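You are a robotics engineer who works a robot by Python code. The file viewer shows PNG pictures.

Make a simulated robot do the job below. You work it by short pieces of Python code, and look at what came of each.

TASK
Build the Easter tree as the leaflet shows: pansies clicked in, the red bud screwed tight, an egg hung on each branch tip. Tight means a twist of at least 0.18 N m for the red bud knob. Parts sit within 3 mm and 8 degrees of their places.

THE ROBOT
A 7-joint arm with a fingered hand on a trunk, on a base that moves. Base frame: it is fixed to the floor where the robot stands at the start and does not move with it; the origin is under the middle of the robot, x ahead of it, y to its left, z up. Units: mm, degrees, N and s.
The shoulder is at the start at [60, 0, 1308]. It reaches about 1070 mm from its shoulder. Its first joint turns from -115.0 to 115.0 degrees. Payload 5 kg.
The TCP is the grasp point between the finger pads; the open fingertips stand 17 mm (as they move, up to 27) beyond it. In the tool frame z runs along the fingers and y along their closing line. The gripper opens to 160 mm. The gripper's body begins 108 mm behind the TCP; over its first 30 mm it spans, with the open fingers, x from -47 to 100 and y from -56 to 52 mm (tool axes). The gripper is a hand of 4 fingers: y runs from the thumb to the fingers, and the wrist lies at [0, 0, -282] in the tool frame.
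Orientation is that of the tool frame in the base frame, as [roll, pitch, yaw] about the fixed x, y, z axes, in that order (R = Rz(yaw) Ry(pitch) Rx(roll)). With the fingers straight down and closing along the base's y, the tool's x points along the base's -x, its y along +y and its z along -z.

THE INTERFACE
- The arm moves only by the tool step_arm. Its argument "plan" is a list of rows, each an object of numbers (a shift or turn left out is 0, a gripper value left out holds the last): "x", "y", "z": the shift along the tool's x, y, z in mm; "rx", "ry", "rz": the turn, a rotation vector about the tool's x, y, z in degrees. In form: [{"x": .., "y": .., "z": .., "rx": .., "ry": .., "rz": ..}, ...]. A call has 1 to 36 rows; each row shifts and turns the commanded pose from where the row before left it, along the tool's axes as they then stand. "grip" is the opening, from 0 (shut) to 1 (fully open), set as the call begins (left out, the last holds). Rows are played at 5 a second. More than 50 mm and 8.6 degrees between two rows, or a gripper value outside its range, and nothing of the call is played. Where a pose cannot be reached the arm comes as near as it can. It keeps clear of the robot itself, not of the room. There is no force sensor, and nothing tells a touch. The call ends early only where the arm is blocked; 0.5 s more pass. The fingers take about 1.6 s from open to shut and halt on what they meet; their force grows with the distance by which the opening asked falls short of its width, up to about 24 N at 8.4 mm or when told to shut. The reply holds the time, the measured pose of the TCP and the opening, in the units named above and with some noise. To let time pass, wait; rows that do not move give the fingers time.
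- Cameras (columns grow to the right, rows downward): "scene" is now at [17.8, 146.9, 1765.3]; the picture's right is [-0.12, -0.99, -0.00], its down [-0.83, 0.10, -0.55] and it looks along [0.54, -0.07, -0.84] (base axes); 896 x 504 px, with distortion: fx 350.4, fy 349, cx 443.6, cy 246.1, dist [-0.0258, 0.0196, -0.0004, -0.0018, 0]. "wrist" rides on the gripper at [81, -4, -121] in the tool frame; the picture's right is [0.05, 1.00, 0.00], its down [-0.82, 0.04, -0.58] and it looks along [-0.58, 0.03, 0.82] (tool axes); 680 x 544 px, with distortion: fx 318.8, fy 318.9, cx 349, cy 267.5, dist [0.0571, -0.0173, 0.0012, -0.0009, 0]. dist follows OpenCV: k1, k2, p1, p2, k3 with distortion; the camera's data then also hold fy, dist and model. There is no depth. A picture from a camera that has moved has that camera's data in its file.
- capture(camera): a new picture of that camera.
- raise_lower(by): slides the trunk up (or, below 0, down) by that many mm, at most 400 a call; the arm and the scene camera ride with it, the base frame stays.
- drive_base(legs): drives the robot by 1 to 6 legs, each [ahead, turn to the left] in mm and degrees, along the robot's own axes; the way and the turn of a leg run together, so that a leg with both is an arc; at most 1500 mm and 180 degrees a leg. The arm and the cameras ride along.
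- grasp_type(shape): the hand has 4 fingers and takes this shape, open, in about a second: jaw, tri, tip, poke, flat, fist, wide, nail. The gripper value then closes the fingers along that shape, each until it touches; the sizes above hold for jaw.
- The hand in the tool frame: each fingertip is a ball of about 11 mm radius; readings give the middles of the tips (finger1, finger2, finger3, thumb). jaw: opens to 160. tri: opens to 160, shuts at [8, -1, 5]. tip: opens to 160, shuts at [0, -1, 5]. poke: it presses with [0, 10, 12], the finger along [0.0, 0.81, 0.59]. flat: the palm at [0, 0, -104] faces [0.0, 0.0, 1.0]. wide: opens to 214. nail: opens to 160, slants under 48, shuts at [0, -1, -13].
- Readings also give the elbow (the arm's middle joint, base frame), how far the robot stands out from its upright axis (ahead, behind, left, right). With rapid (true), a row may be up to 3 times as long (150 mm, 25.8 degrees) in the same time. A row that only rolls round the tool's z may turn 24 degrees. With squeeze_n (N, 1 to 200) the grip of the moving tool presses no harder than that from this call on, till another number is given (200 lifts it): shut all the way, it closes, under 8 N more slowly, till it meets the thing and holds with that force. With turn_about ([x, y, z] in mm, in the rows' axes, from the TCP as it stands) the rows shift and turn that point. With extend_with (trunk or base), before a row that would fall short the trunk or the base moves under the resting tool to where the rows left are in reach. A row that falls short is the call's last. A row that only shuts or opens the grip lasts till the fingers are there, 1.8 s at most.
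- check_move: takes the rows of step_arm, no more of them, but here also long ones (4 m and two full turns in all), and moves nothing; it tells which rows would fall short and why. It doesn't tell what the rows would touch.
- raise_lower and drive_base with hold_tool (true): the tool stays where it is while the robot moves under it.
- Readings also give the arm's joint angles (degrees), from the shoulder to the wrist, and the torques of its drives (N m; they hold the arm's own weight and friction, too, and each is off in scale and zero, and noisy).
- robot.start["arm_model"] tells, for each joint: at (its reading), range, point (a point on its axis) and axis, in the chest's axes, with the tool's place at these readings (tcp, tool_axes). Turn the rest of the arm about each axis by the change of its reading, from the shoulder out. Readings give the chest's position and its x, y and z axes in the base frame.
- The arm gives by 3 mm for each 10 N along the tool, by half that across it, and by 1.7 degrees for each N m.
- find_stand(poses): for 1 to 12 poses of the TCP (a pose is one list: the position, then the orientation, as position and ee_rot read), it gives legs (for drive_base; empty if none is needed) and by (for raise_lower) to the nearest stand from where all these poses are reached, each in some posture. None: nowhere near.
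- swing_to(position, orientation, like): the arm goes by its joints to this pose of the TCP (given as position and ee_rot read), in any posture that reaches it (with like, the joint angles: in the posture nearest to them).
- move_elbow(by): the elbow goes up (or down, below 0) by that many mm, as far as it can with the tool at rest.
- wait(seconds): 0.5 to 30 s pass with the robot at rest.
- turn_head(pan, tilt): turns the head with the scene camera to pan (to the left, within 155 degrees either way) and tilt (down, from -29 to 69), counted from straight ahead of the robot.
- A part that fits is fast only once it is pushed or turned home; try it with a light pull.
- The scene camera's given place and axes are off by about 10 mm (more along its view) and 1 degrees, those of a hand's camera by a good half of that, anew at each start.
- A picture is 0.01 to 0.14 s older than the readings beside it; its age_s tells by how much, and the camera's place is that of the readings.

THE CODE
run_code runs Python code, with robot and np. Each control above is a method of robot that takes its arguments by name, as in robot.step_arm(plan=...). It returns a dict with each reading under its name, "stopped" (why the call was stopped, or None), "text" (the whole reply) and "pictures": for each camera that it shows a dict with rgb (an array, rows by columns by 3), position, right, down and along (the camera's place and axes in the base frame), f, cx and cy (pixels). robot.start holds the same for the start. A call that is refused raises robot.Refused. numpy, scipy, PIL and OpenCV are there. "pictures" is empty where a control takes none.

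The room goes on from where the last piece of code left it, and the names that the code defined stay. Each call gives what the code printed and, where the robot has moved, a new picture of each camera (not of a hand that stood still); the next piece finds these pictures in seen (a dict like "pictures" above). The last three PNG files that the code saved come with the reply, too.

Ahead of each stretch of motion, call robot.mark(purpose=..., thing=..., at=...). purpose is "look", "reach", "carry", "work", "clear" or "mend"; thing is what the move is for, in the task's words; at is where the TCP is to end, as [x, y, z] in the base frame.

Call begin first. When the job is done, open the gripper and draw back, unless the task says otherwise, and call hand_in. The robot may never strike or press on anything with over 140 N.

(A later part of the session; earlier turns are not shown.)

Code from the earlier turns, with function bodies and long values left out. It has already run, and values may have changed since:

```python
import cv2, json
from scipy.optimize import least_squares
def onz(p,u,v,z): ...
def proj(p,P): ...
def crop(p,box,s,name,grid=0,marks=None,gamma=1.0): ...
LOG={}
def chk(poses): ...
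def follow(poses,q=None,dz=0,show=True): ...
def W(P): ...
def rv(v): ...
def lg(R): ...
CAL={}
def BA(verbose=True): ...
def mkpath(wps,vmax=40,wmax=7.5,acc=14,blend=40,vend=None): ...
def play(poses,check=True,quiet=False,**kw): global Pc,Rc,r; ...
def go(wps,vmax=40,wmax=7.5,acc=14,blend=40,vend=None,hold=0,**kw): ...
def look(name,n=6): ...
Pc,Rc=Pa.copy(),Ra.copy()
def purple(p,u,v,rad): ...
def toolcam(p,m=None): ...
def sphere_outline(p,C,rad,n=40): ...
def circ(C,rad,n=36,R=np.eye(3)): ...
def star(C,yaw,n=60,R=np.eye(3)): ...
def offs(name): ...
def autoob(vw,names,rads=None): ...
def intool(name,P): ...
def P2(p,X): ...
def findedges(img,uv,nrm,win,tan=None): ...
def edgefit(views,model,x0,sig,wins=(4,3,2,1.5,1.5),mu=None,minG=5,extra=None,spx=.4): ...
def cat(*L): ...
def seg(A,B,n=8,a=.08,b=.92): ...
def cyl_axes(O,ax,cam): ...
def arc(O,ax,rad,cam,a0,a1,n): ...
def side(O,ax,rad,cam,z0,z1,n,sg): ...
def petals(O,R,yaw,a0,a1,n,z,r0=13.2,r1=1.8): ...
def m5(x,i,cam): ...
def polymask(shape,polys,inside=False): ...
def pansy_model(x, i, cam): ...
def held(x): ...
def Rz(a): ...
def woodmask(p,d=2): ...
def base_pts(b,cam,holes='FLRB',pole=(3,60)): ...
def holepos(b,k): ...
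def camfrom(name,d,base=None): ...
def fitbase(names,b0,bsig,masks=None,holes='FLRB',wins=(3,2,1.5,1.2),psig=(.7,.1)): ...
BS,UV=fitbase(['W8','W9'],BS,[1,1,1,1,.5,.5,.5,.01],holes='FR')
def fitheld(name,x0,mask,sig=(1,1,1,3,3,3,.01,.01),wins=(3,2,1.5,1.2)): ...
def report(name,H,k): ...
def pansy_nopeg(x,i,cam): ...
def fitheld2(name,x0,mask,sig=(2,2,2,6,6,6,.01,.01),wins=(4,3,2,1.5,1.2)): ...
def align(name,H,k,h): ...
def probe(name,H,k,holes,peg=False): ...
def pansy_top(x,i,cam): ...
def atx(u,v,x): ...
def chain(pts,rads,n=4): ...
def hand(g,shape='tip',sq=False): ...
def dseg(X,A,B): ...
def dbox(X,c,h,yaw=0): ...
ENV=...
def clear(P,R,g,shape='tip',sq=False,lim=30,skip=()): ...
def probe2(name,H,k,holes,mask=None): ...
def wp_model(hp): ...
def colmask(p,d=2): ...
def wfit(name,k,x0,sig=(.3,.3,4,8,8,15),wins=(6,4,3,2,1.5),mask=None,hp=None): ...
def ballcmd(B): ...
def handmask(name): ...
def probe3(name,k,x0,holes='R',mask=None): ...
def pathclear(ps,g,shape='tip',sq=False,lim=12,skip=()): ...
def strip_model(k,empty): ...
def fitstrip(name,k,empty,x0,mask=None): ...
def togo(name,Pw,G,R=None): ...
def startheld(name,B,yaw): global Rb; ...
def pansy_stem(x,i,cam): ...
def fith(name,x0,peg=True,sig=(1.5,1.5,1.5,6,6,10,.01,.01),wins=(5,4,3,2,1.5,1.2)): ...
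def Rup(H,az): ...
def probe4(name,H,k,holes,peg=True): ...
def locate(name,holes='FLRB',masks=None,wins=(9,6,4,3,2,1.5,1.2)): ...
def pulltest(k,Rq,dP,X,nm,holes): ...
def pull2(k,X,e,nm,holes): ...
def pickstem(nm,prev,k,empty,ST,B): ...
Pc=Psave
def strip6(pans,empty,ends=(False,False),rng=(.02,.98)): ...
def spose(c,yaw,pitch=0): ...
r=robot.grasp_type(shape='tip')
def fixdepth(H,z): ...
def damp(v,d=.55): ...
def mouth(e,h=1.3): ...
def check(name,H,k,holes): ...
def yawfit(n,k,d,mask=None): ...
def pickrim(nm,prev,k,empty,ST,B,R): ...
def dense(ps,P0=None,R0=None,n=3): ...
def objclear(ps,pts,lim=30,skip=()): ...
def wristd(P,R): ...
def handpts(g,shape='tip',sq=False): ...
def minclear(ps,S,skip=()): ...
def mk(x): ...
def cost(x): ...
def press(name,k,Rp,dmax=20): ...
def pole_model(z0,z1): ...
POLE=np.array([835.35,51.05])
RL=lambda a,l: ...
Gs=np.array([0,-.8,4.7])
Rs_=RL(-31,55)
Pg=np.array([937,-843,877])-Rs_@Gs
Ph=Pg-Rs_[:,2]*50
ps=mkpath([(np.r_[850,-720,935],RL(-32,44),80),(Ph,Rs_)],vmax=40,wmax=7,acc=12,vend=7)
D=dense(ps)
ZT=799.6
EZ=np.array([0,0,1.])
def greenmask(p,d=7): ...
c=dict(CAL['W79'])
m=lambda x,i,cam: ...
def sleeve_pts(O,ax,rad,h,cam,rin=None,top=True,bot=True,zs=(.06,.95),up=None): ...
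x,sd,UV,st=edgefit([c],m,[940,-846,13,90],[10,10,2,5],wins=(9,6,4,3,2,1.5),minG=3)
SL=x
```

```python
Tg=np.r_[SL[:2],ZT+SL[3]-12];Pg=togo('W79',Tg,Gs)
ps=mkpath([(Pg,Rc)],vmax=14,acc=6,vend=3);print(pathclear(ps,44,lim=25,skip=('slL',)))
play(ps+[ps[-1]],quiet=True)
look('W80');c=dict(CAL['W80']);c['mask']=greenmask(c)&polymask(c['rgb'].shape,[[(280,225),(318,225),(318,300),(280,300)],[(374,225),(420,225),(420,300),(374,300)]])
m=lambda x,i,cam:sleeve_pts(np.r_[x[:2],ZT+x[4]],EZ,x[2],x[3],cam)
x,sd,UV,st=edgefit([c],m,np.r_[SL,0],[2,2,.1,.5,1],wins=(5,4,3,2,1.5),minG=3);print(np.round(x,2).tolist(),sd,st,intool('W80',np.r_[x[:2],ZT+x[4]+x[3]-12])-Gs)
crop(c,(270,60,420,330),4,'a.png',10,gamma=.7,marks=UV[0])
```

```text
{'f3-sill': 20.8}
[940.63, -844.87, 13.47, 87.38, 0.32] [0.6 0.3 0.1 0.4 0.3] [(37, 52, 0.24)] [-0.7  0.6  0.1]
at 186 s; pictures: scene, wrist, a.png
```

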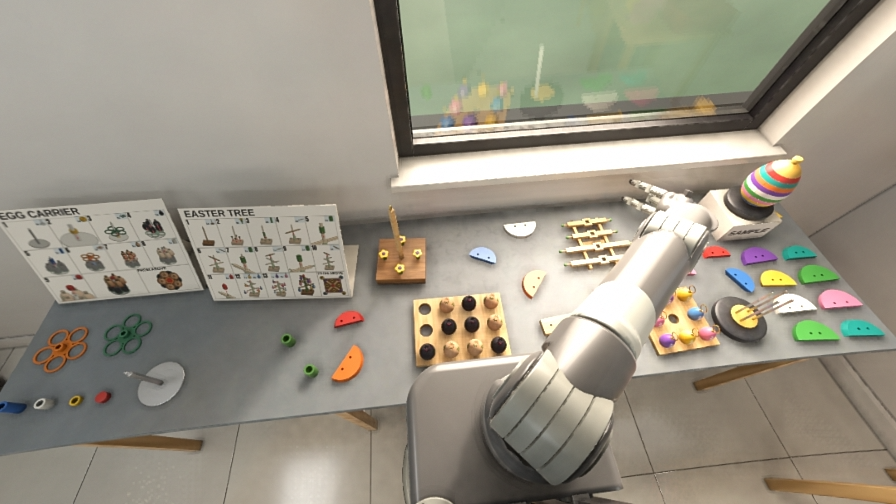

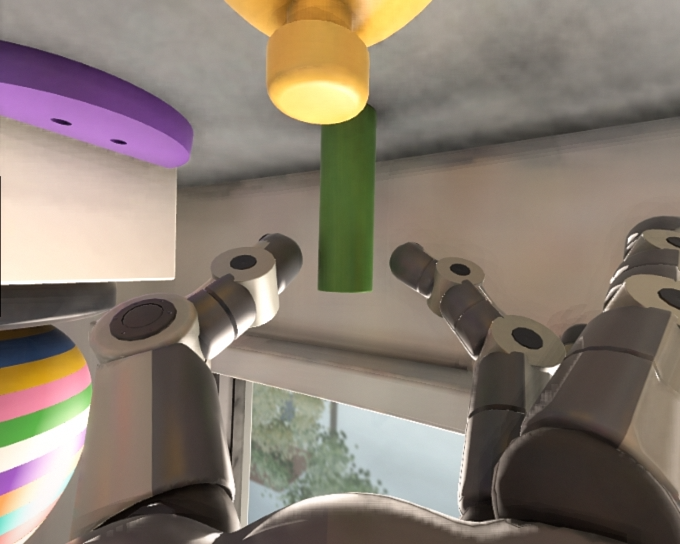

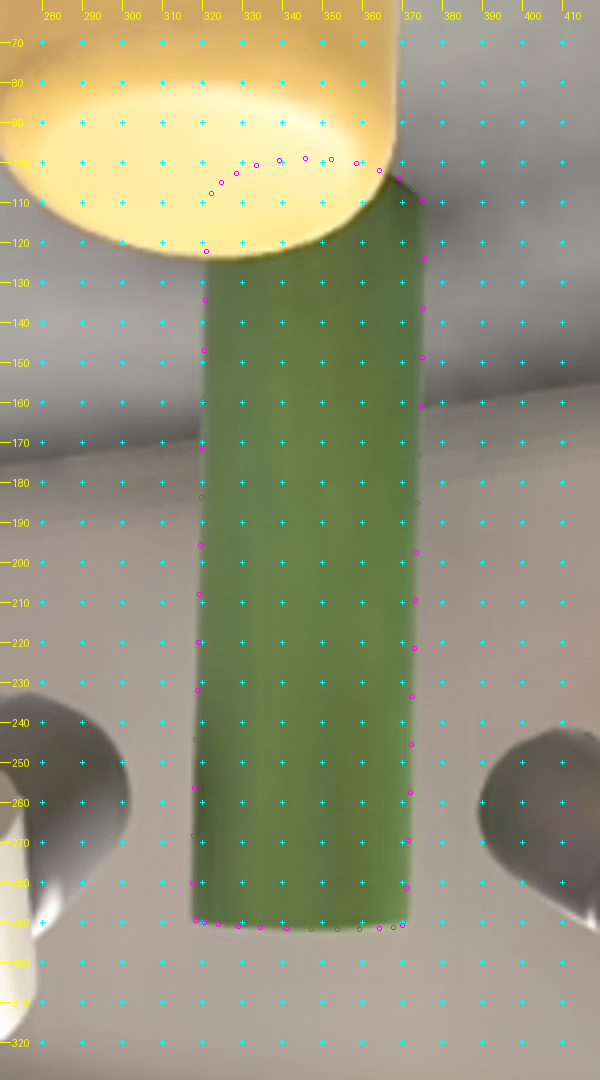

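```python
SL0=x.copy()
play([(Pc,Rc)],grip=0,squeeze_n=6)
def heldsl(x):   # centre of the top face and axis, tool frame
    return x[:3],rv([x[3],x[4],0])@AX0
def heldsl_model(rad,h,**kw):
    def m(x,i,cam):
        T,ax=heldsl(x);return sleeve_pts(T-ax*h,ax,rad,h,cam,**kw)
    return m
FM=polymask((544,680),[[(270,225),(325,225),(325,295),(270,295)],[(366,228),(420,228),(420,295),(366,295)]])
def fitsl(name,x0,rad,h,sig=(2,2,2,4,4),wins=(6,4,3,2,1.5),**kw):
    tc=toolcam(LOG[name]);tc['mask']=greenmask(tc)&FM
    x,sd,UV,st=edgefit([tc],heldsl_model(rad,h,**kw),x0,sig,wins=wins,minG=3);T,ax=heldsl(x);P,R=CAL[name]['tool']
    print('held',np.round(x,2).tolist(),np.round(sd,2).tolist(),st,'lean',np.round(np.degrees((R@ax)[:2]),1).tolist(),'bottom',np.round(P+R@(T-ax*h),1).tolist());return x,UV[0]
AX0=CAL['W80']['tool'][1].T@EZ;HS=np.r_[intool('W80',np.r_[SL0[:2],ZT+SL0[4]+SL0[3]]),0,0];print(HS)
robot.mark(purpose='carry',thing='long sleeve',at=W([POLE[0],POLE[1],912]))
Z=Pc.copy();play([(Z+[-d*.2,d*.12,d],Rc) for d in (0,3,10,20,30)])
look('W81');HS1,uv=fitsl('W81',HS,13.4,87.7);print(r['fingertips'])
crop(LOG['W81'],(270,60,420,330),4,'a.png',10,gamma=.7,marks=uv)
```

```text
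t 187.0 1 rows; cmd [ 937.2 -841.8  878.2] err [-0.7 -1.  -1.6] [-0.1, 0.17, -0.15] open 22.8 q [48.9, 91.7, -12.6, 38.6, -66.8, -28.4, -9.6] tips [0.2, 22.1, 6.7] [-0.2, -24.9, 4.5]
[-10.5   0.1  -2.1   0.    0. ]
t 188.5 5 rows; cmd [ 931.2 -838.2  908.2] err [ 0.6  0.1 -1. ] [-0.1, 0.17, -0.15] open 22.8 q [48.5, 85.1, -11.5, 47.7, -62.6, -29.4, -15.4] tips [0.2, 22.1, 6.7] [-0.2, -24.9, 4.5]
held [-9.74, 0.25, -3.83, 0.16, -1.28] [0.57, 0.19, 0.94, 0.3, 0.78] [(37, 52, 0.29)] lean [-1.1, 0.7] bottom [935.6, -840.6, 830.5]
[[29.8, 97.9, 4.3], [0.2, 22.1, 6.7], [-30.5, 94.7, 3.8], [-0.2, -24.9, 4.5]]
at 189 s; pictures: scene, wrist, a.png
```

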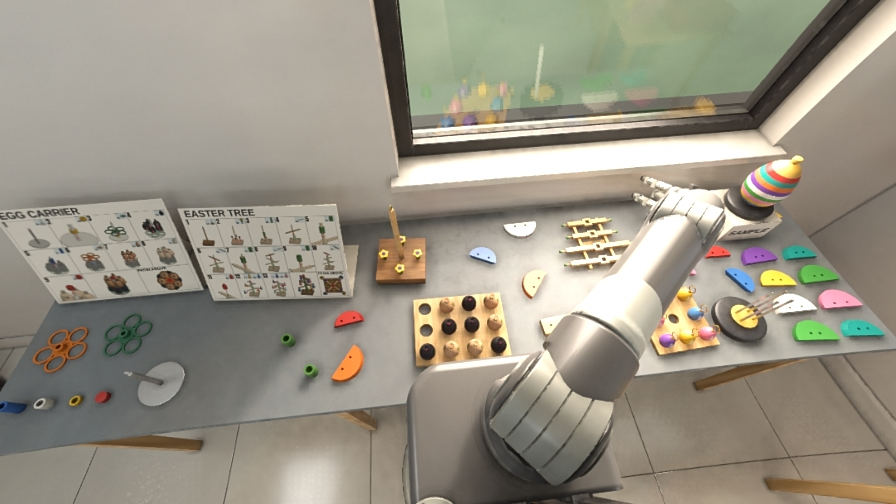

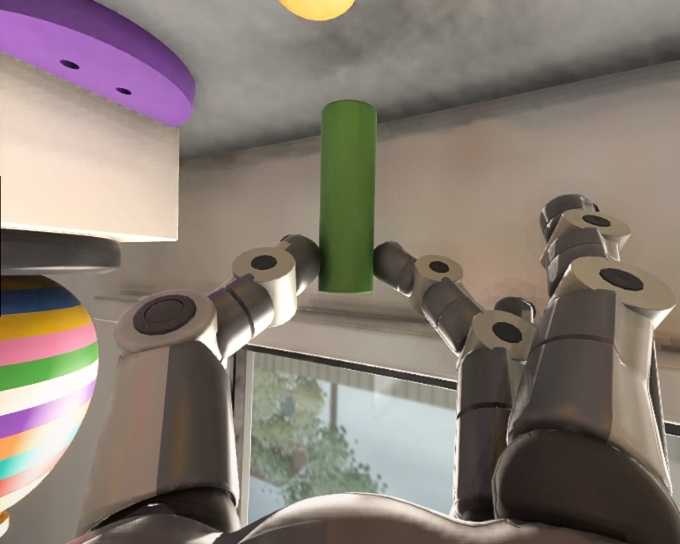

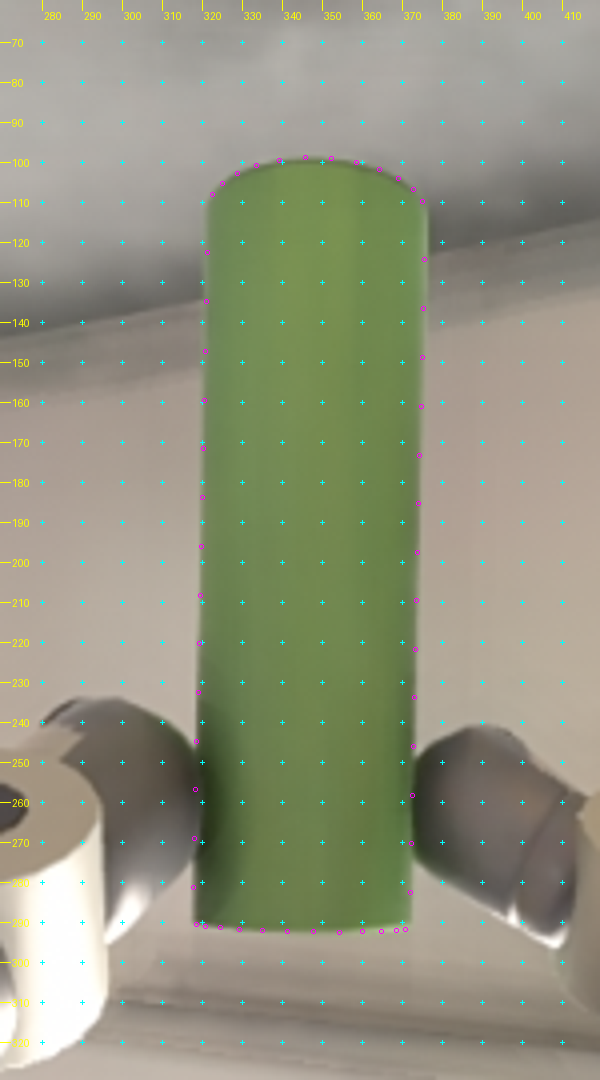

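```python
HS=np.r_[HS[0],HS1[1],HS[2],0,0];T,ax=heldsl(HS);Bt=T-ax*87.7
def Rax(ax,az):
    f=np.array([0,0,1.]);f=f-ax*(f@ax);f/=np.linalg.norm(f);B=np.stack([f,np.cross(ax,f),ax],1);return Rz(az)@B.T
del ENV['slL']
Rt=Rax(ax,55);Ph=np.r_[POLE,1094+14]-Rt@Bt;print(Ph,lg(RL(55,55).T@Rt))
w=[(np.r_[875,-770,945],Rax(ax,-27),70),(np.r_[840,-330,1150],Rax(ax,28),200),(Ph+[0,-45,12],Rt,30),(Ph,Rt)]
ps=mkpath(w,vmax=45,wmax=7.5,acc=12,vend=6);D=dense(ps);So=np.array([np.r_[T-ax*s,13.4] for s in(10,40,75)])
print(len(ps),pathclear(D,24,sq=True,lim=35),pathclear(D,24,lim=35),objclear(D,So),min(wristd(*a) for a in D),chk(ps))
dn=[(Ph-[0,0,d],Rt) for d in np.linspace(0,273,12)];print(pathclear(dn,24,sq=True,lim=35),pathclear(dn,40,lim=35),chk(ps[::3]+dn[::3]+dn[-1:]))
follow(ps[3::4]+dn[::4]+dn[-1:])
```

```text
[ 832.9   47.5 1185.9] [2.5 0.  1.6]
27 {'f3-sill': 10.5} {'f3-sill': 2.6} {'pole': 4.5} 387.3925935737421 every row is in reach
{'thumb-pole': 3.9, 'finger-pole': 4.1, 'f1-pF': 30.8, 'f1-figs': 33.8, 'cam-figs': 20.5} {'thumb-pole': 11.9, 'finger-pole': 12.1, 'thumb-pB': 34.7, 'f1-figs': 33.8, 'cam-figs': 20.5} every row is in reach
[ 880.1 -765.   946.8] [ 47.5  68.5  -9.9  78.9 -41.6 -39.2 -38.9] 0.0 [ 554.5 -443.2 1413.2]
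[ 861.9 -604.8 1022. ] [ 45.3  51.1  -8.3 103.9 -49.5 -52.1 -43.1] 0.0 [ 531.4 -398.5 1520.1]
[ 849.2 -443.3 1096.3] [ 40.6  36.2  -6.7 118.8 -62.9 -57.7 -41.4] 0.0 [ 500.7 -336.3 1596.4]
[ 839.8 -274.5 1152.4] [ 32.4  24.1  -2.5 128.5 -71.9 -57.7 -38.7] 0.0 [ 468.5 -268.7 1644.7]
[ 835.   -99.7 1183.2] [ 21.1  17.6   5.7 132.3 -73.6 -52.4 -36.9] 0.0 [ 450.7 -215.2 1664.6]
[ 832.9   19.8 1193.2] [ 12.2  17.5  12.2 130.5 -72.2 -46.1 -36.5] 0.0 [ 456.4 -187.5 1665.1]
[ 832.9   47.5 1185.9] [  9.6  18.6  13.7 130.5 -67.9 -43.2 -40.1] 0.0 [ 464.4 -180.7 1662. ]
[ 832.9   47.5 1086.7] [  7.8  33.2  11.7 130.1 -51.7 -47.  -60.9] 0.0 [ 548.5 -188.1 1610. ]
[832.9  47.5 987.4] [  6.1  48.8   9.4 125.6 -41.5 -53.3 -73.3] 0.0 [ 621.  -189.6 1533.1]
[832.9  47.5 912.9] [  5.3  60.4   8.3 119.8 -37.4 -57.3 -78.4] 0.0 [ 659.9 -189.9 1464.6]
at 189 s; pictures: scene, wrist
```

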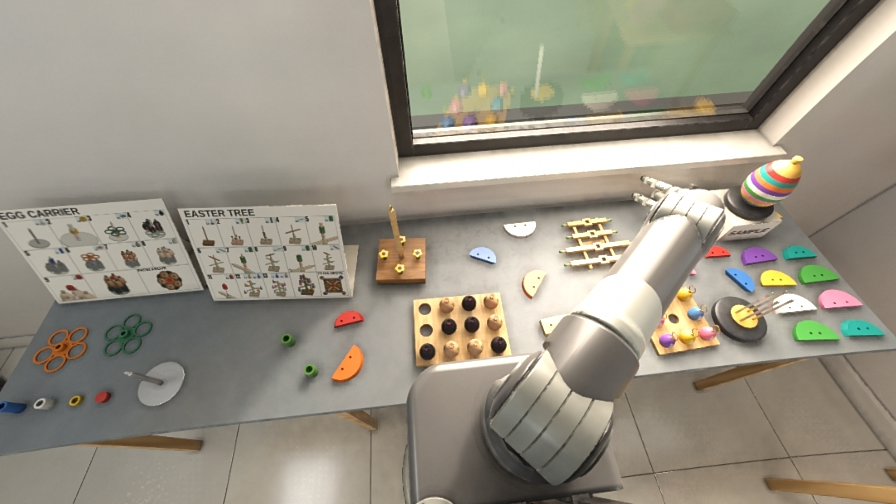

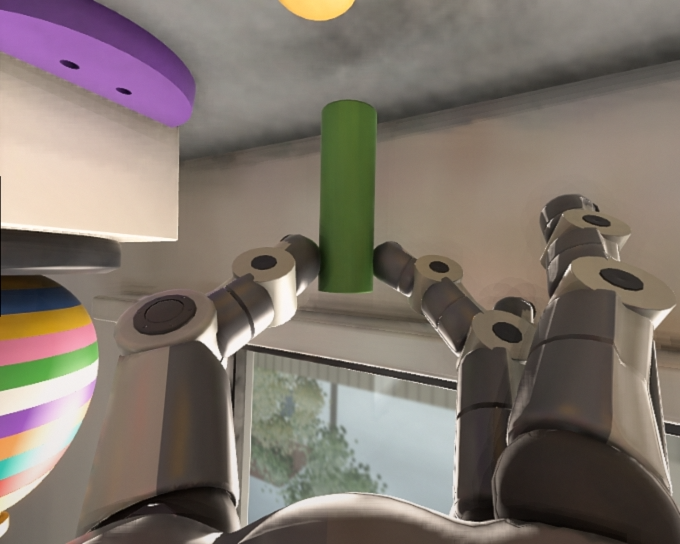

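```python
Ph=np.r_[POLE,1094+18]-Rt@Bt
w=[(np.r_[872,-765,945],Rax(ax,-27),70),(np.r_[840,-330,1150],Rax(ax,28),200),(Ph+[0,-45,8],Rt,30),(Ph,Rt)]
ps=mkpath(w,vmax=45,wmax=7.5,acc=12,vend=6);play(ps)
look('W82',8);HS2,uv=fitsl('W82',HS,13.4,87.7)
c=CAL['W82'];crop(c,(290,10,410,130),8,'a.png',10,gamma=.7,marks=np.vstack([uv,P2(c,np.array([[*POLE,z] for z in(1060,1070,1080,1090,1100)]))]))
```

```text
t 194.2 27 rows; cmd [ 832.9   47.5 1189.9] err [-0.1  0.5 -1. ] [-0.06, 0.1, -0.12] open 22.8 q [8.8, 18.1, 12.9, 130.6, -68.1, -43.3, -39.2] tips [0.2, 22.1, 6.7] [0.3, -23.7, 3.9]
held [-9.83, 0.11, -3.77, 0.03, -1.64] [0.58, 0.2, 0.95, 0.32, 0.79] [(37, 52, 0.32)] lean [-0.9, -1.3] bottom [835.9, 51.6, 1112.4]
at 194 s; pictures: scene, wrist, a.png
```

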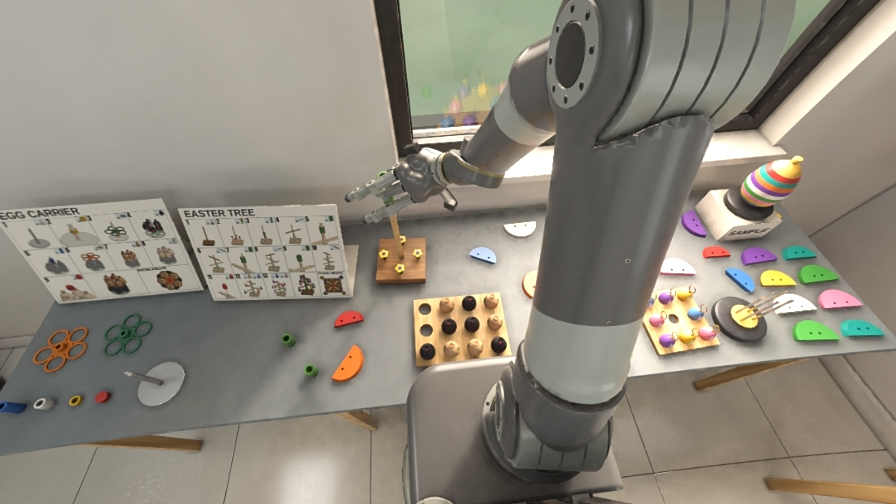

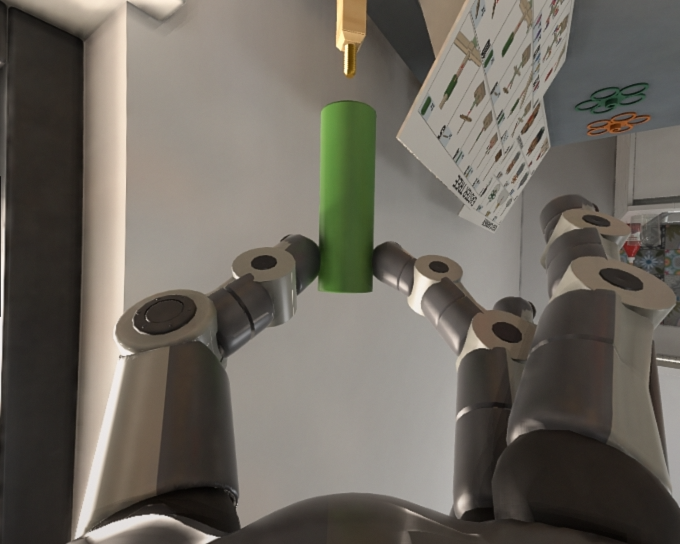

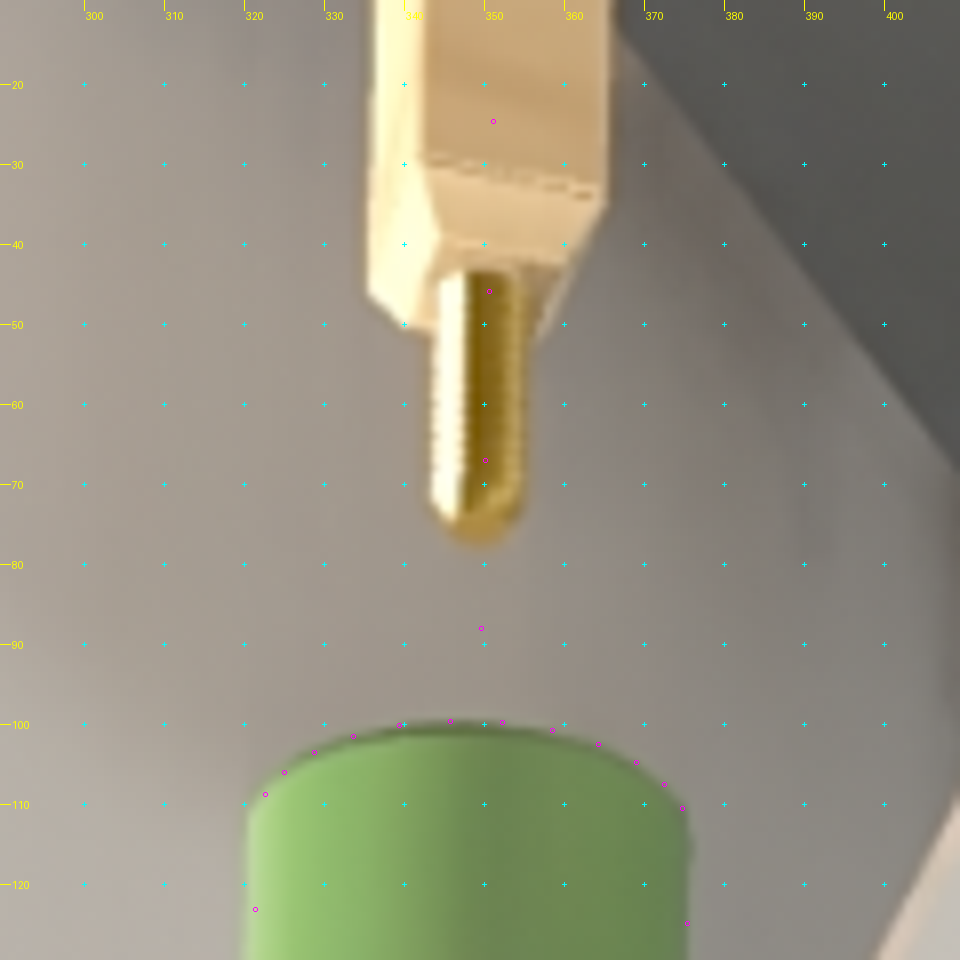

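```python
Z=Pc.copy();ps=mkpath([(Z+[0,0,-24],Rc),(Z+[0,0,-48],Rc)],vmax=9,acc=6,vend=5);print(len(ps));play(ps)
look('W83',8);HS2,uv=fitsl('W83',HS,13.4,87.7)
c=CAL['W83'];pp=pole_model([1025],[1058])([*POLE,40.5,11.8],0,c)[0]
crop(c,(290,0,410,150),7,'a.png',10,gamma=.7,marks=np.vstack([uv,P2(c,pp)]))
```

```text
7
t 195.9 7 rows; cmd [ 832.9   47.5 1141.9] err [-0.   0.3 -0.4] [0.06, -0.07, -0.3] open 22.8 q [8.1, 25.0, 12.2, 130.8, -59.9, -44.6, -50.1] tips [0.2, 22.1, 6.7] [0.3, -23.7, 3.9]
held [-10.37, 0.1, -2.91, -0.92, 0.39] [0.56, 0.2, 0.94, 0.33, 0.83] [(37, 52, 0.28)] lean [0.6, -0.0] bottom [834.6, 50.6, 1064.6]
at 196 s; pictures: scene, wrist, a.png
```

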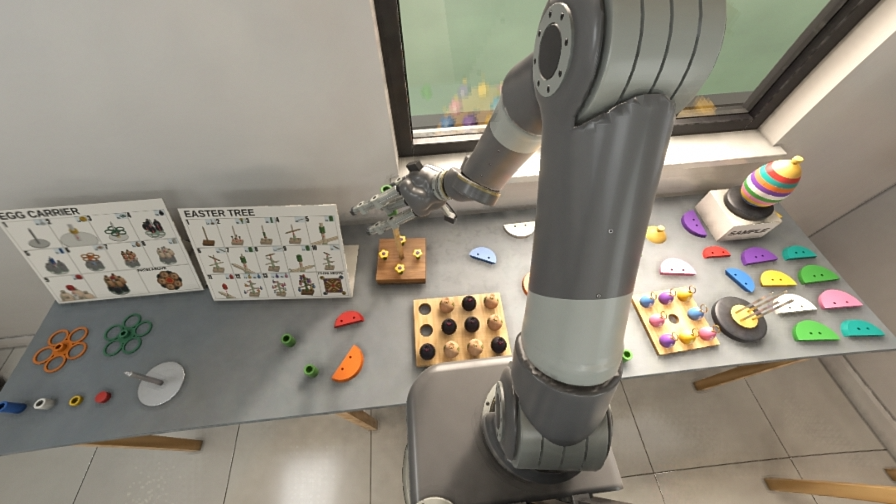

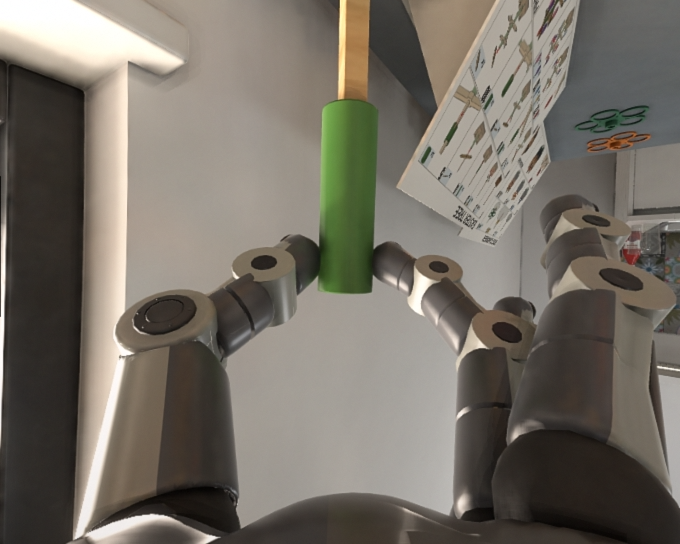

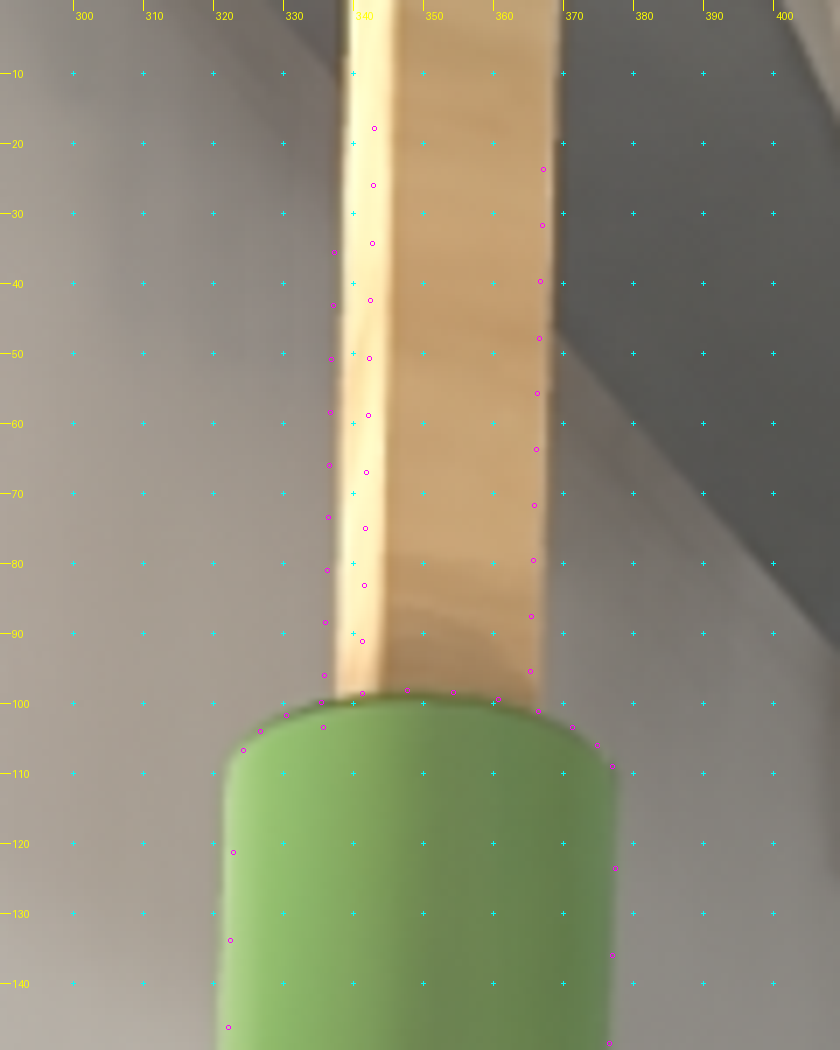

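```python
def polefit(name,z0,z1,x0=None):
    c=CAL[name];x0=[*POLE,40.5,11.8] if x0 is None else x0
    x,sd,UV,st=edgefit([c],pole_model([z0],[z1]),x0,[1,1,.8,.05],wins=(4,3,2,1.5),minG=4);print('pole',np.round(x,2).tolist(),st);return x,UV[0]
xp,_=polefit('W83',1025,1055)
P,R=CAL['W83']['tool'];T,ax=heldsl(HS);Gp=P+R@(T-ax*12);lat=R[:,1]*np.r_[1,1,0];d=(np.r_[xp[:2],0]-Gp)@lat;print('grip off',Gp,d)
Z=Pc.copy();sh=lat*d*.6;zend=Z[2]-(1064.6-834.76)+8
ps=mkpath([(Z+sh-[0,0,25],Rc),(np.r_[(Z+sh)[:2],zend],Rc)],vmax=20,acc=5,vend=4);print(len(ps));play(ps)
look('W84',8);locate('W84','');HS2,uv=fitsl('W84',HS,13.4,87.7)
crop(CAL['W84'],(250,30,450,310),4,'a.png',20,gamma=.7,marks=uv)
```

```text
pole [835.51, 52.74, 39.03, 11.75] [(30, 30, 0.27)]
grip off [ 835.8   51.3 1139.9] 1.1343364728440257
16
t 199.4 16 rows; cmd [832.3  47.9 920.1] err [ 0.3 -0.5  0. ] [0.06, -0.07, -0.3] open 22.8 q [5.7, 59.3, 8.6, 120.6, -37.5, -56.9, -78.4] tips [0.2, 22.1, 6.7] [0.6, -25.3, 4.4]
[835.41, 51.02, 834.76, -4.31, 74.38, 51.82, 3.39, 6.0] [(69, 120, 0.18)] [[-0.12, -0.68, -0.65, 0.02, 0.17, 0.14]]
held [-10.83, 0.06, -2.68, 0.56, -0.36] [0.63, 0.22, 1.03, 0.35, 0.86] [(37, 52, 0.63)] lean [-0.3, -0.2] bottom [835.5, 50.1, 841.9]
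at 199 s; pictures: scene, wrist, a.png
```

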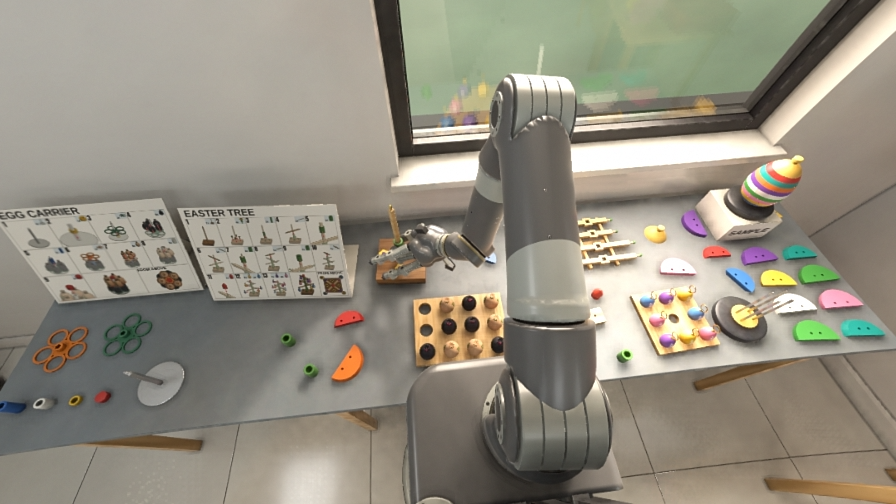

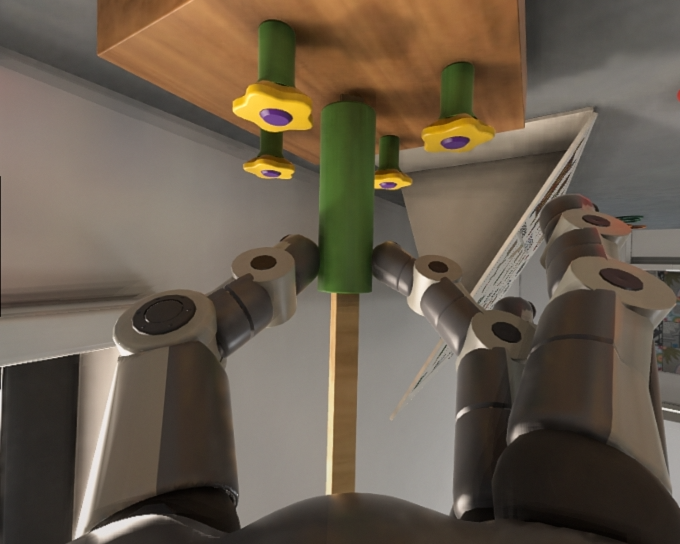

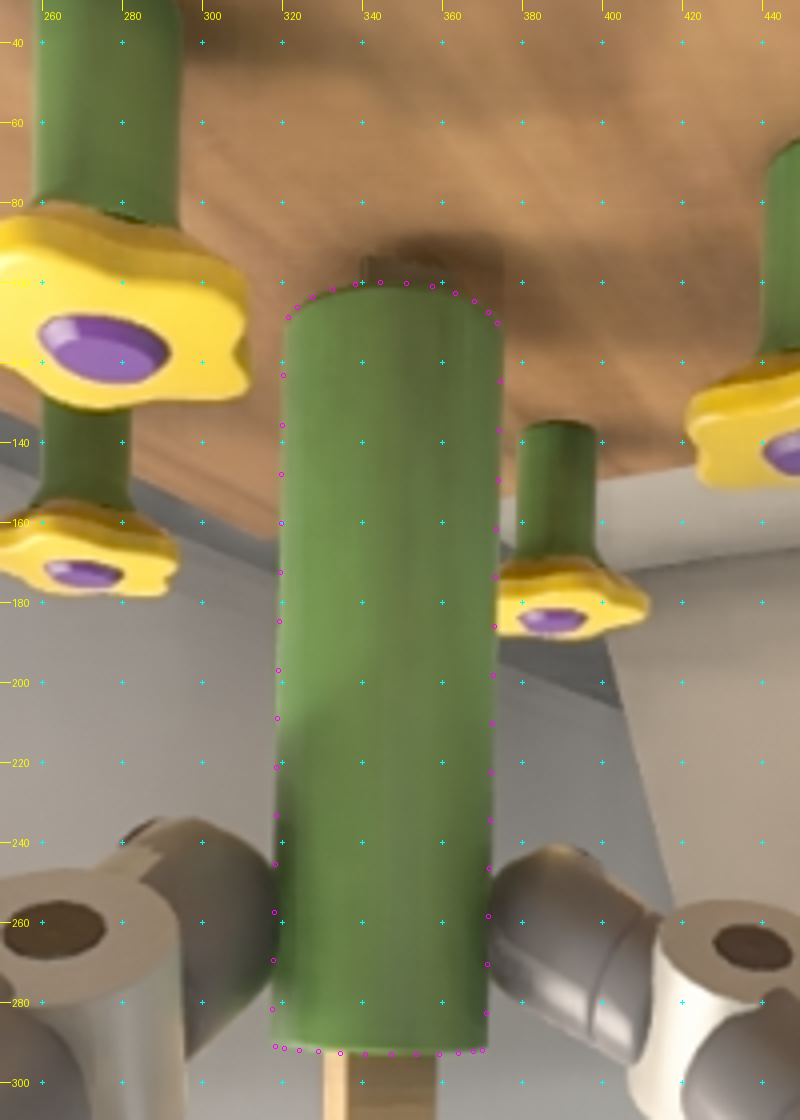

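```python
Z=Pc.copy();play([(Z-[0,0,d],Rc) for d in (3,6,7.3)],quiet=True)
robot.mark(purpose='clear',thing='long sleeve',at=W(Pc+[-30,-45,20]))
play([(Pc,Rc)],grip=40/160)
look('W85',8);locate('W85','')
c=dict(CAL['W85']);c['mask']=greenmask(c)
m=lambda x,i,cam:sleeve_pts(np.r_[x[:2],BS[2]+x[4]],EZ,x[2],x[3],cam)
x,sd,UV,st=edgefit([c],m,np.r_[POLE,13.4,87.7,0],[.4,.4,.1,1,1],wins=(5,4,3,2,1.5),minG=3);print(np.round(x,2).tolist(),sd,st)
crop(CAL['W85'],(250,30,450,310),3,'a.png',20,gamma=.7,marks=UV[0])
crop(CAL['W78'],(170,40,350,190),7,'b.png',10,gamma=1.6)
crop(CAL['W78'],(380,10,540,200),6,'c.png',10,gamma=1.3)
```

```text
t 201.9 1 rows; cmd [832.3  47.9 912.8] err [-0.6 -0.9  0.3] [0.03, -0.11, -0.28] open 38.0 q [5.6, 60.3, 8.5, 120.0, -37.3, -57.2, -78.7] tips [-0.3, 31.1, 7.5] [0.3, -33.0, 3.3]
[835.41, 51.02, 834.76, -4.31, 74.38, 51.82, 3.39, 6.0] [(74, 120, 0.17)] [[0.36, -0.32, -0.25, -0.0, 0.16, 0.15]]
[835.75, 50.51, 13.59, 87.71, 0.56] [0.2 0.3 0.  0.2 0.2] [(52, 52, 0.32)]
at 202 s; pictures: scene, wrist, a.png, b.png, c.png
```

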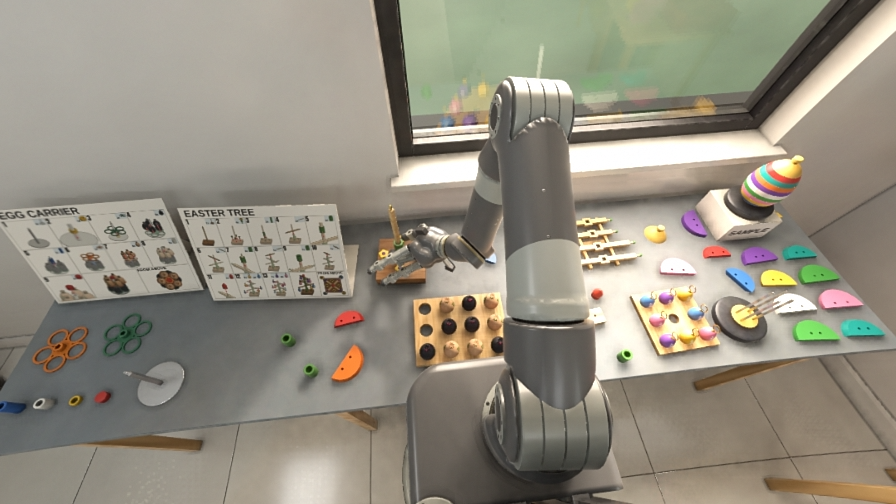

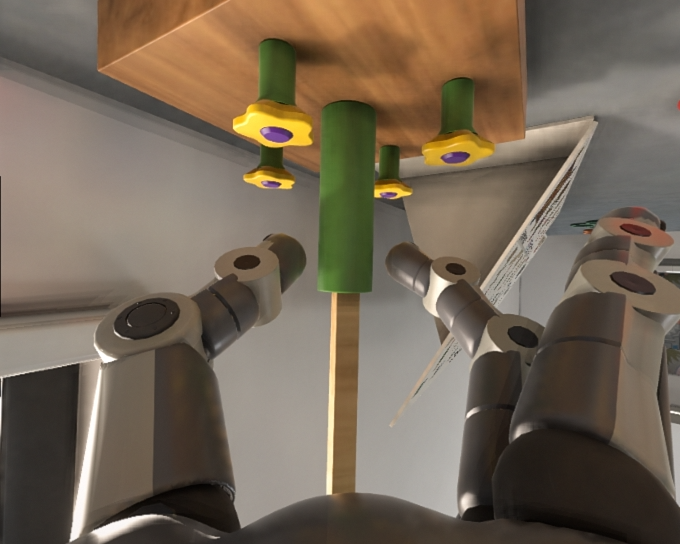

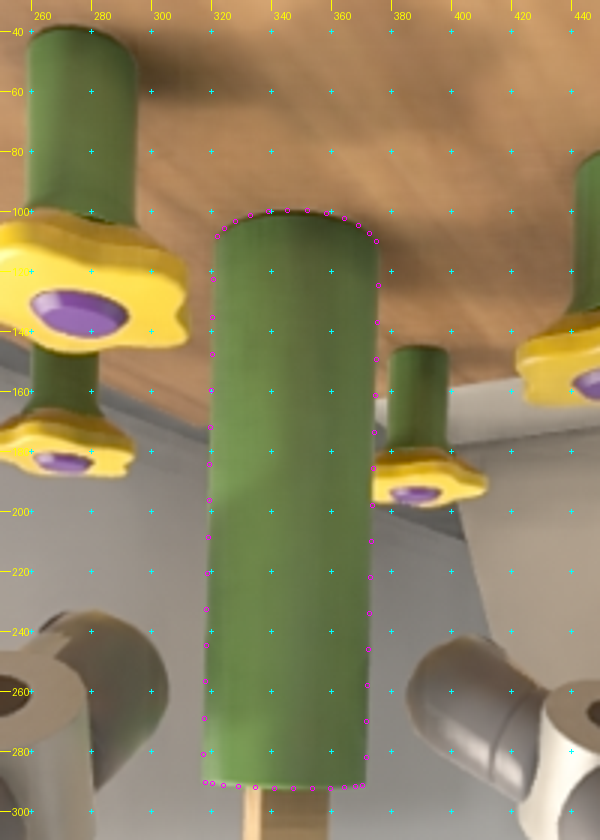

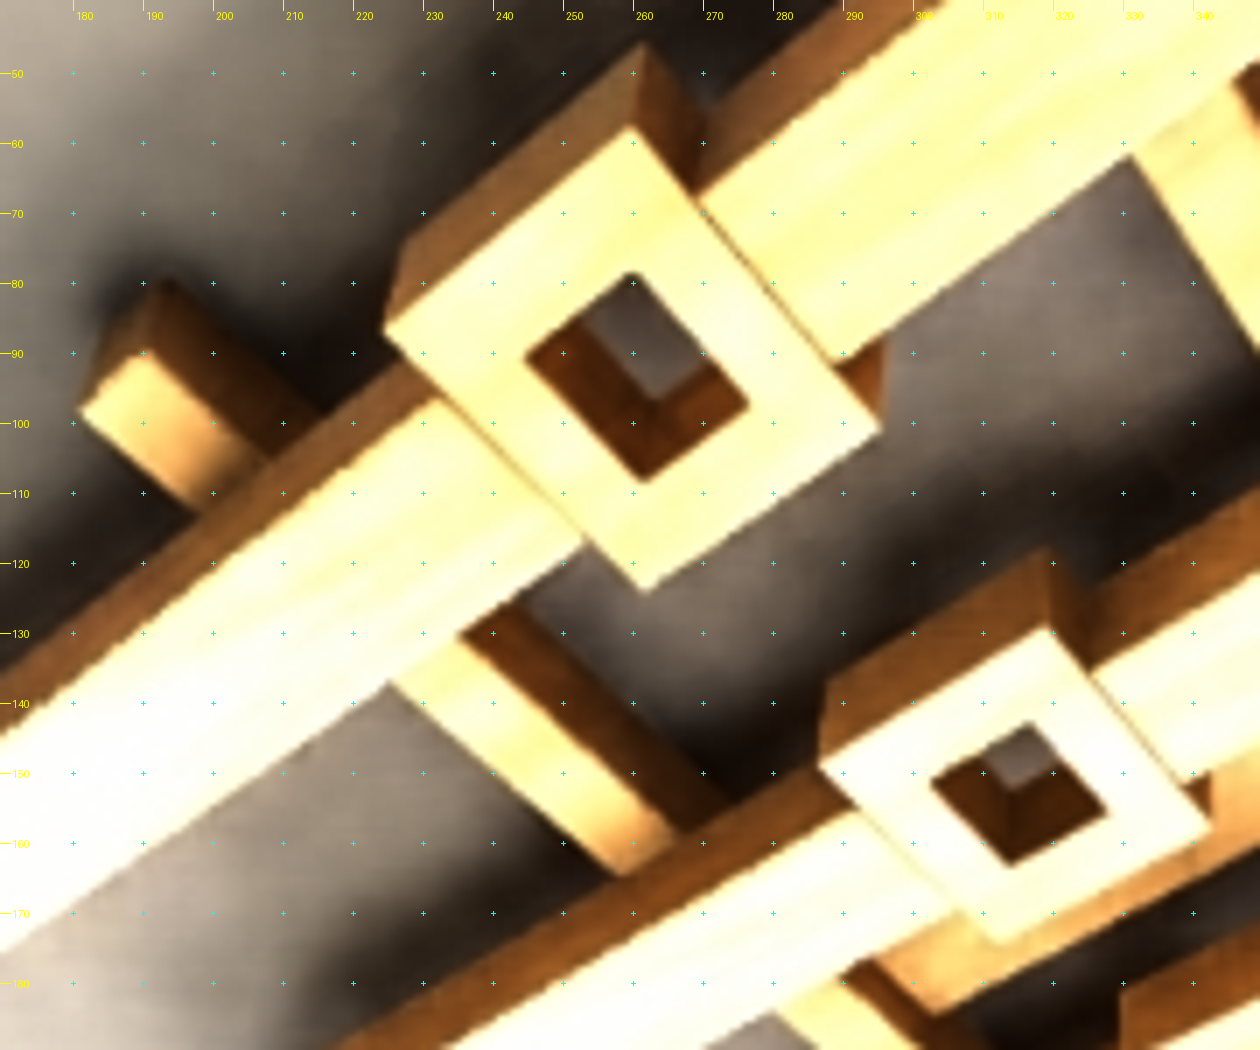

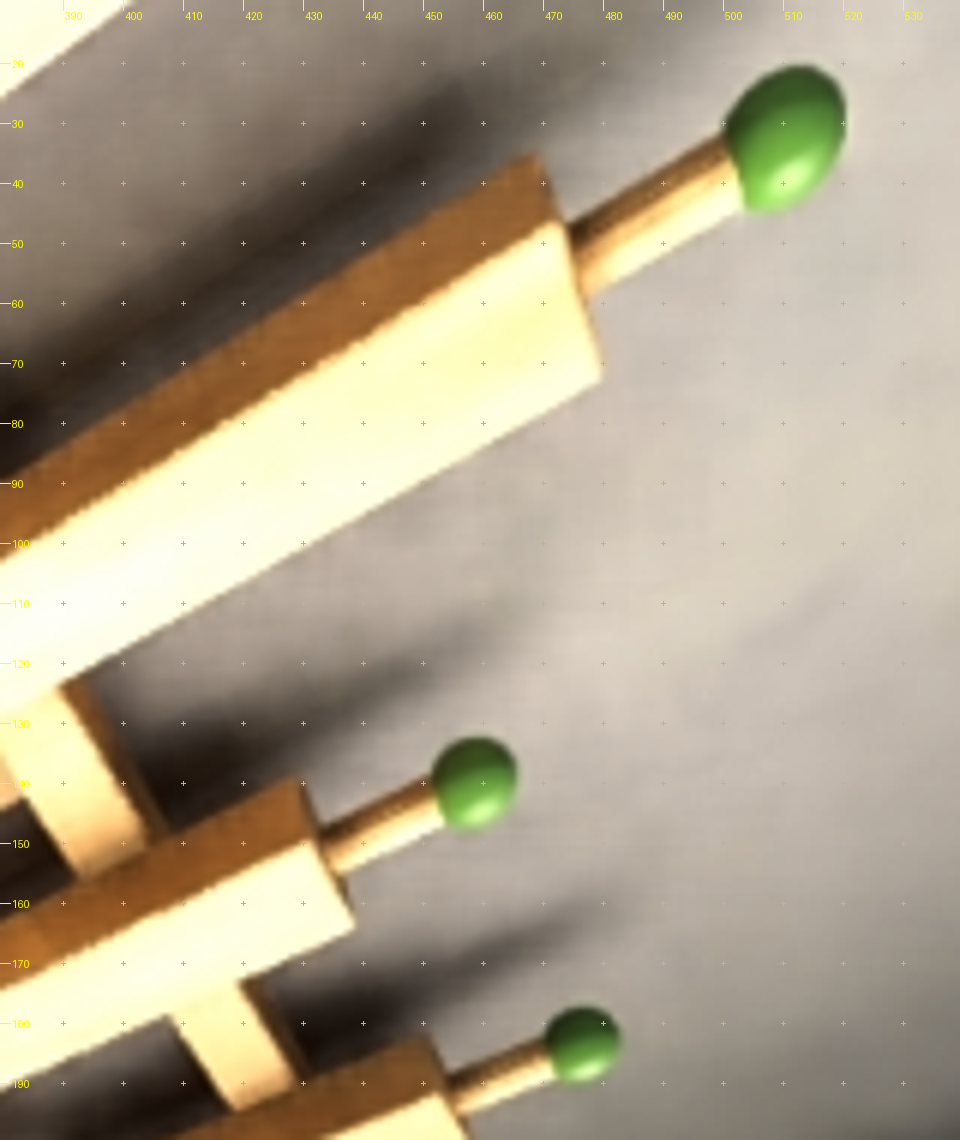

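```python
c=CAL['W78']
def vh(uvb,uvt,z0=None,zt=None):
    "height between two pixels that lie on one vertical"
    if zt is None: P=onz(c,*uvb,z0);f_=lambda z:proj(c,np.r_[P[:2],z])-uvt
    else: P=onz(c,*uvt,zt);f_=lambda z:proj(c,np.r_[P[:2],z])-uvb
    s=least_squares(lambda z:f_(z[0]),[810.]);return P,s.x[0],s.fun
print('rail',vh((193,79.5),(190.5,89.5),ZT))
for zt in (822,824):
    print(zt,'hub',vh((261.5,45.8),(259.8,57.8),zt=zt),'arm',vh((469,34.7),(472.3,46.3),zt=zt-1),vh((429,138.7),(431.5,149),zt=zt-1))
    for nm,pts in(('hub1',[(259.8,57.8),(224.5,86.7),(261.5,124.2),(295.3,100.8)]),('hole1',[(260,78.3),(244.6,90.6),(261.5,108.3),(276.6,97.4)]),('hub2',[(318.5,129),(286.5,149),(312,174.5),(342.6,157.6)])):
        Q=np.array([onz(c,*p,zt) for p in pts]);print(nm,Q.mean(0),np.linalg.norm(Q-np.roll(Q,1,0),axis=1))
    print('arm2',onz(c,472.3,46.3,zt-1),onz(c,479.7,72.7,zt-1),'bead',onz(c,510.3,32.5,zt-6),'arm3',onz(c,431.5,149,zt-1),onz(c,438.7,164,zt-1),onz(c,458.5,140,zt-6),onz(c,476.7,183.4,zt-6))
```

```text
rail (array([ 752.3, -629.2,  799.6]), np.float64(809.3866707671997), array([-0.9, -0.3]))
822 hub (array([ 756.6, -574.5,  822. ]), np.float64(810.7710571006867), array([0.6, 0.1])) arm (array([ 809.5, -478.4,  821. ]), np.float64(810.0918570502488), array([-0.8,  0.3])) (array([ 860.9, -516.2,  821. ]), np.float64(810.43199935668), array([ 0.4, -0.1]))
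hub1 [ 770.9 -587.9  822. ] [27.5 27.7 27.6 27.9]
hole1 [ 770.8 -587.9  822. ] [12.7 12.4 12.7 12.3]
hub2 [ 820.8 -586.3  822. ] [27.5 27.7 27.6 27.9]
arm2 [ 809.5 -478.4  821. ] [ 825.2 -477.7  821. ] bead [ 816.4 -460.3  816. ] arm3 [ 860.9 -516.2  821. ] [ 876.7 -515.9  821. ] [ 868.  -498.7  816. ] [ 917.9 -496.8  816. ]
824 hub (array([ 756. , -573.5,  824. ]), np.float64(812.8963607792647), array([0.6, 0.1])) arm (array([ 808.3, -478.5,  823. ]), np.float64(812.212905540914), array([-0.8,  0.3])) (array([ 859.1, -515.9,  823. ]), np.float64(812.5492732267151), array([ 0.4, -0.1]))
hub1 [ 770.1 -586.8  824. ] [27.2 27.4 27.3 27.6]
hole1 [ 770.  -586.8  824. ] [12.6 12.3 12.5 12.2]
hub2 [ 819.4 -585.2  824. ] [27.2 27.4 27.3 27.6]
arm2 [ 808.3 -478.5  823. ] [ 823.8 -477.9  823. ] bead [ 815.1 -460.6  818. ] arm3 [ 859.1 -515.9  823. ] [ 874.7 -515.6  823. ] [ 866.1 -498.6  818. ] [ 915.6 -496.7  818. ]
at 202 s; pictures: none, as the robot has not moved
```

```python
ENV['pole']=lambda X:np.minimum(dbox(X,[*POLE,957],[6,6,123],40.5),dseg(X,[*POLE,1080],[*POLE,1091])-3)
ENV['stack']=lambda X:dseg(X,[*POLE,835],[*POLE,910])-13.5
ENV['rack']=lambda X:dbox(X,[843,-584,811],[95,132,11],1.8)
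Rb1=RL(-88.2,2);dirb=Rz(1.8)@[0,1,0]
Ph=np.r_[(np.array([771,-588,0])+dirb*60.5)[:2],885]
w=[(Pc+[-24,-34,35],None,30),(np.r_[775,-150,990],RL(35,35),90),(np.r_[775,-400,960],RL(-50,10),90),(Ph,Rb1)]
ps=mkpath(w,vmax=45,wmax=8.2,acc=12,vend=9);D=dense(ps)
print(len(ps),pathclear(D,40,lim=30),min(wristd(*a) for a in D),chk(ps),clear(Ph,Rb1,160,'jaw',lim=50))
follow(ps[3::4]+ps[-1:])
```

```text
25 {'thumb-pole': 13.1, 'thumb-stack': 6.0, 'finger-pole': 13.4, 'finger-stack': 7.2, 'cam-figs': 20.3} 365.4920639515209 every row is in reach {'finger-rack': 50.0, 'f1-rack': 48.9}
[800.3 -25.5 957.9] [ 10.2  49.2   5.  130.2 -42.5 -54.5 -74.8] 0.0 [ 618.8 -215.4 1529.9]
[ 775.4 -179.7  985.6] [ 15.2  34.5  -1.  136.  -54.2 -32.2 -57.6] 0.0 [ 547.3 -229.6 1603.4]
[ 775.  -271.7  975.4] [ 21.4  34.    1.3 132.3 -54.5 -15.6 -39.6] 0.0 [ 537.4 -252.9 1605.2]
[ 775.  -362.4  964.2] [ 39.6  38.7  17.5 122.  -56.2  12.1 -30.9] 0.0 [ 522.  -326.7 1585.1]
[ 772.1 -461.7  923.7] [ 47.2  49.4  18.4 106.3 -45.9  27.3 -28.5] 0.0 [ 530.8 -388.  1530.2]
[ 769.2 -524.5  886.8] [ 51.5  57.8  17.8  94.3 -40.   34.  -25.9] 0.0 [ 531.5 -427.4 1481.1]
[ 769.1 -527.5  885. ] [ 51.7  58.2  17.8  93.7 -39.7  34.4 -25.8] 0.0 [ 531.5 -429.1 1478.5]
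at 202 s; pictures: scene, wrist
```

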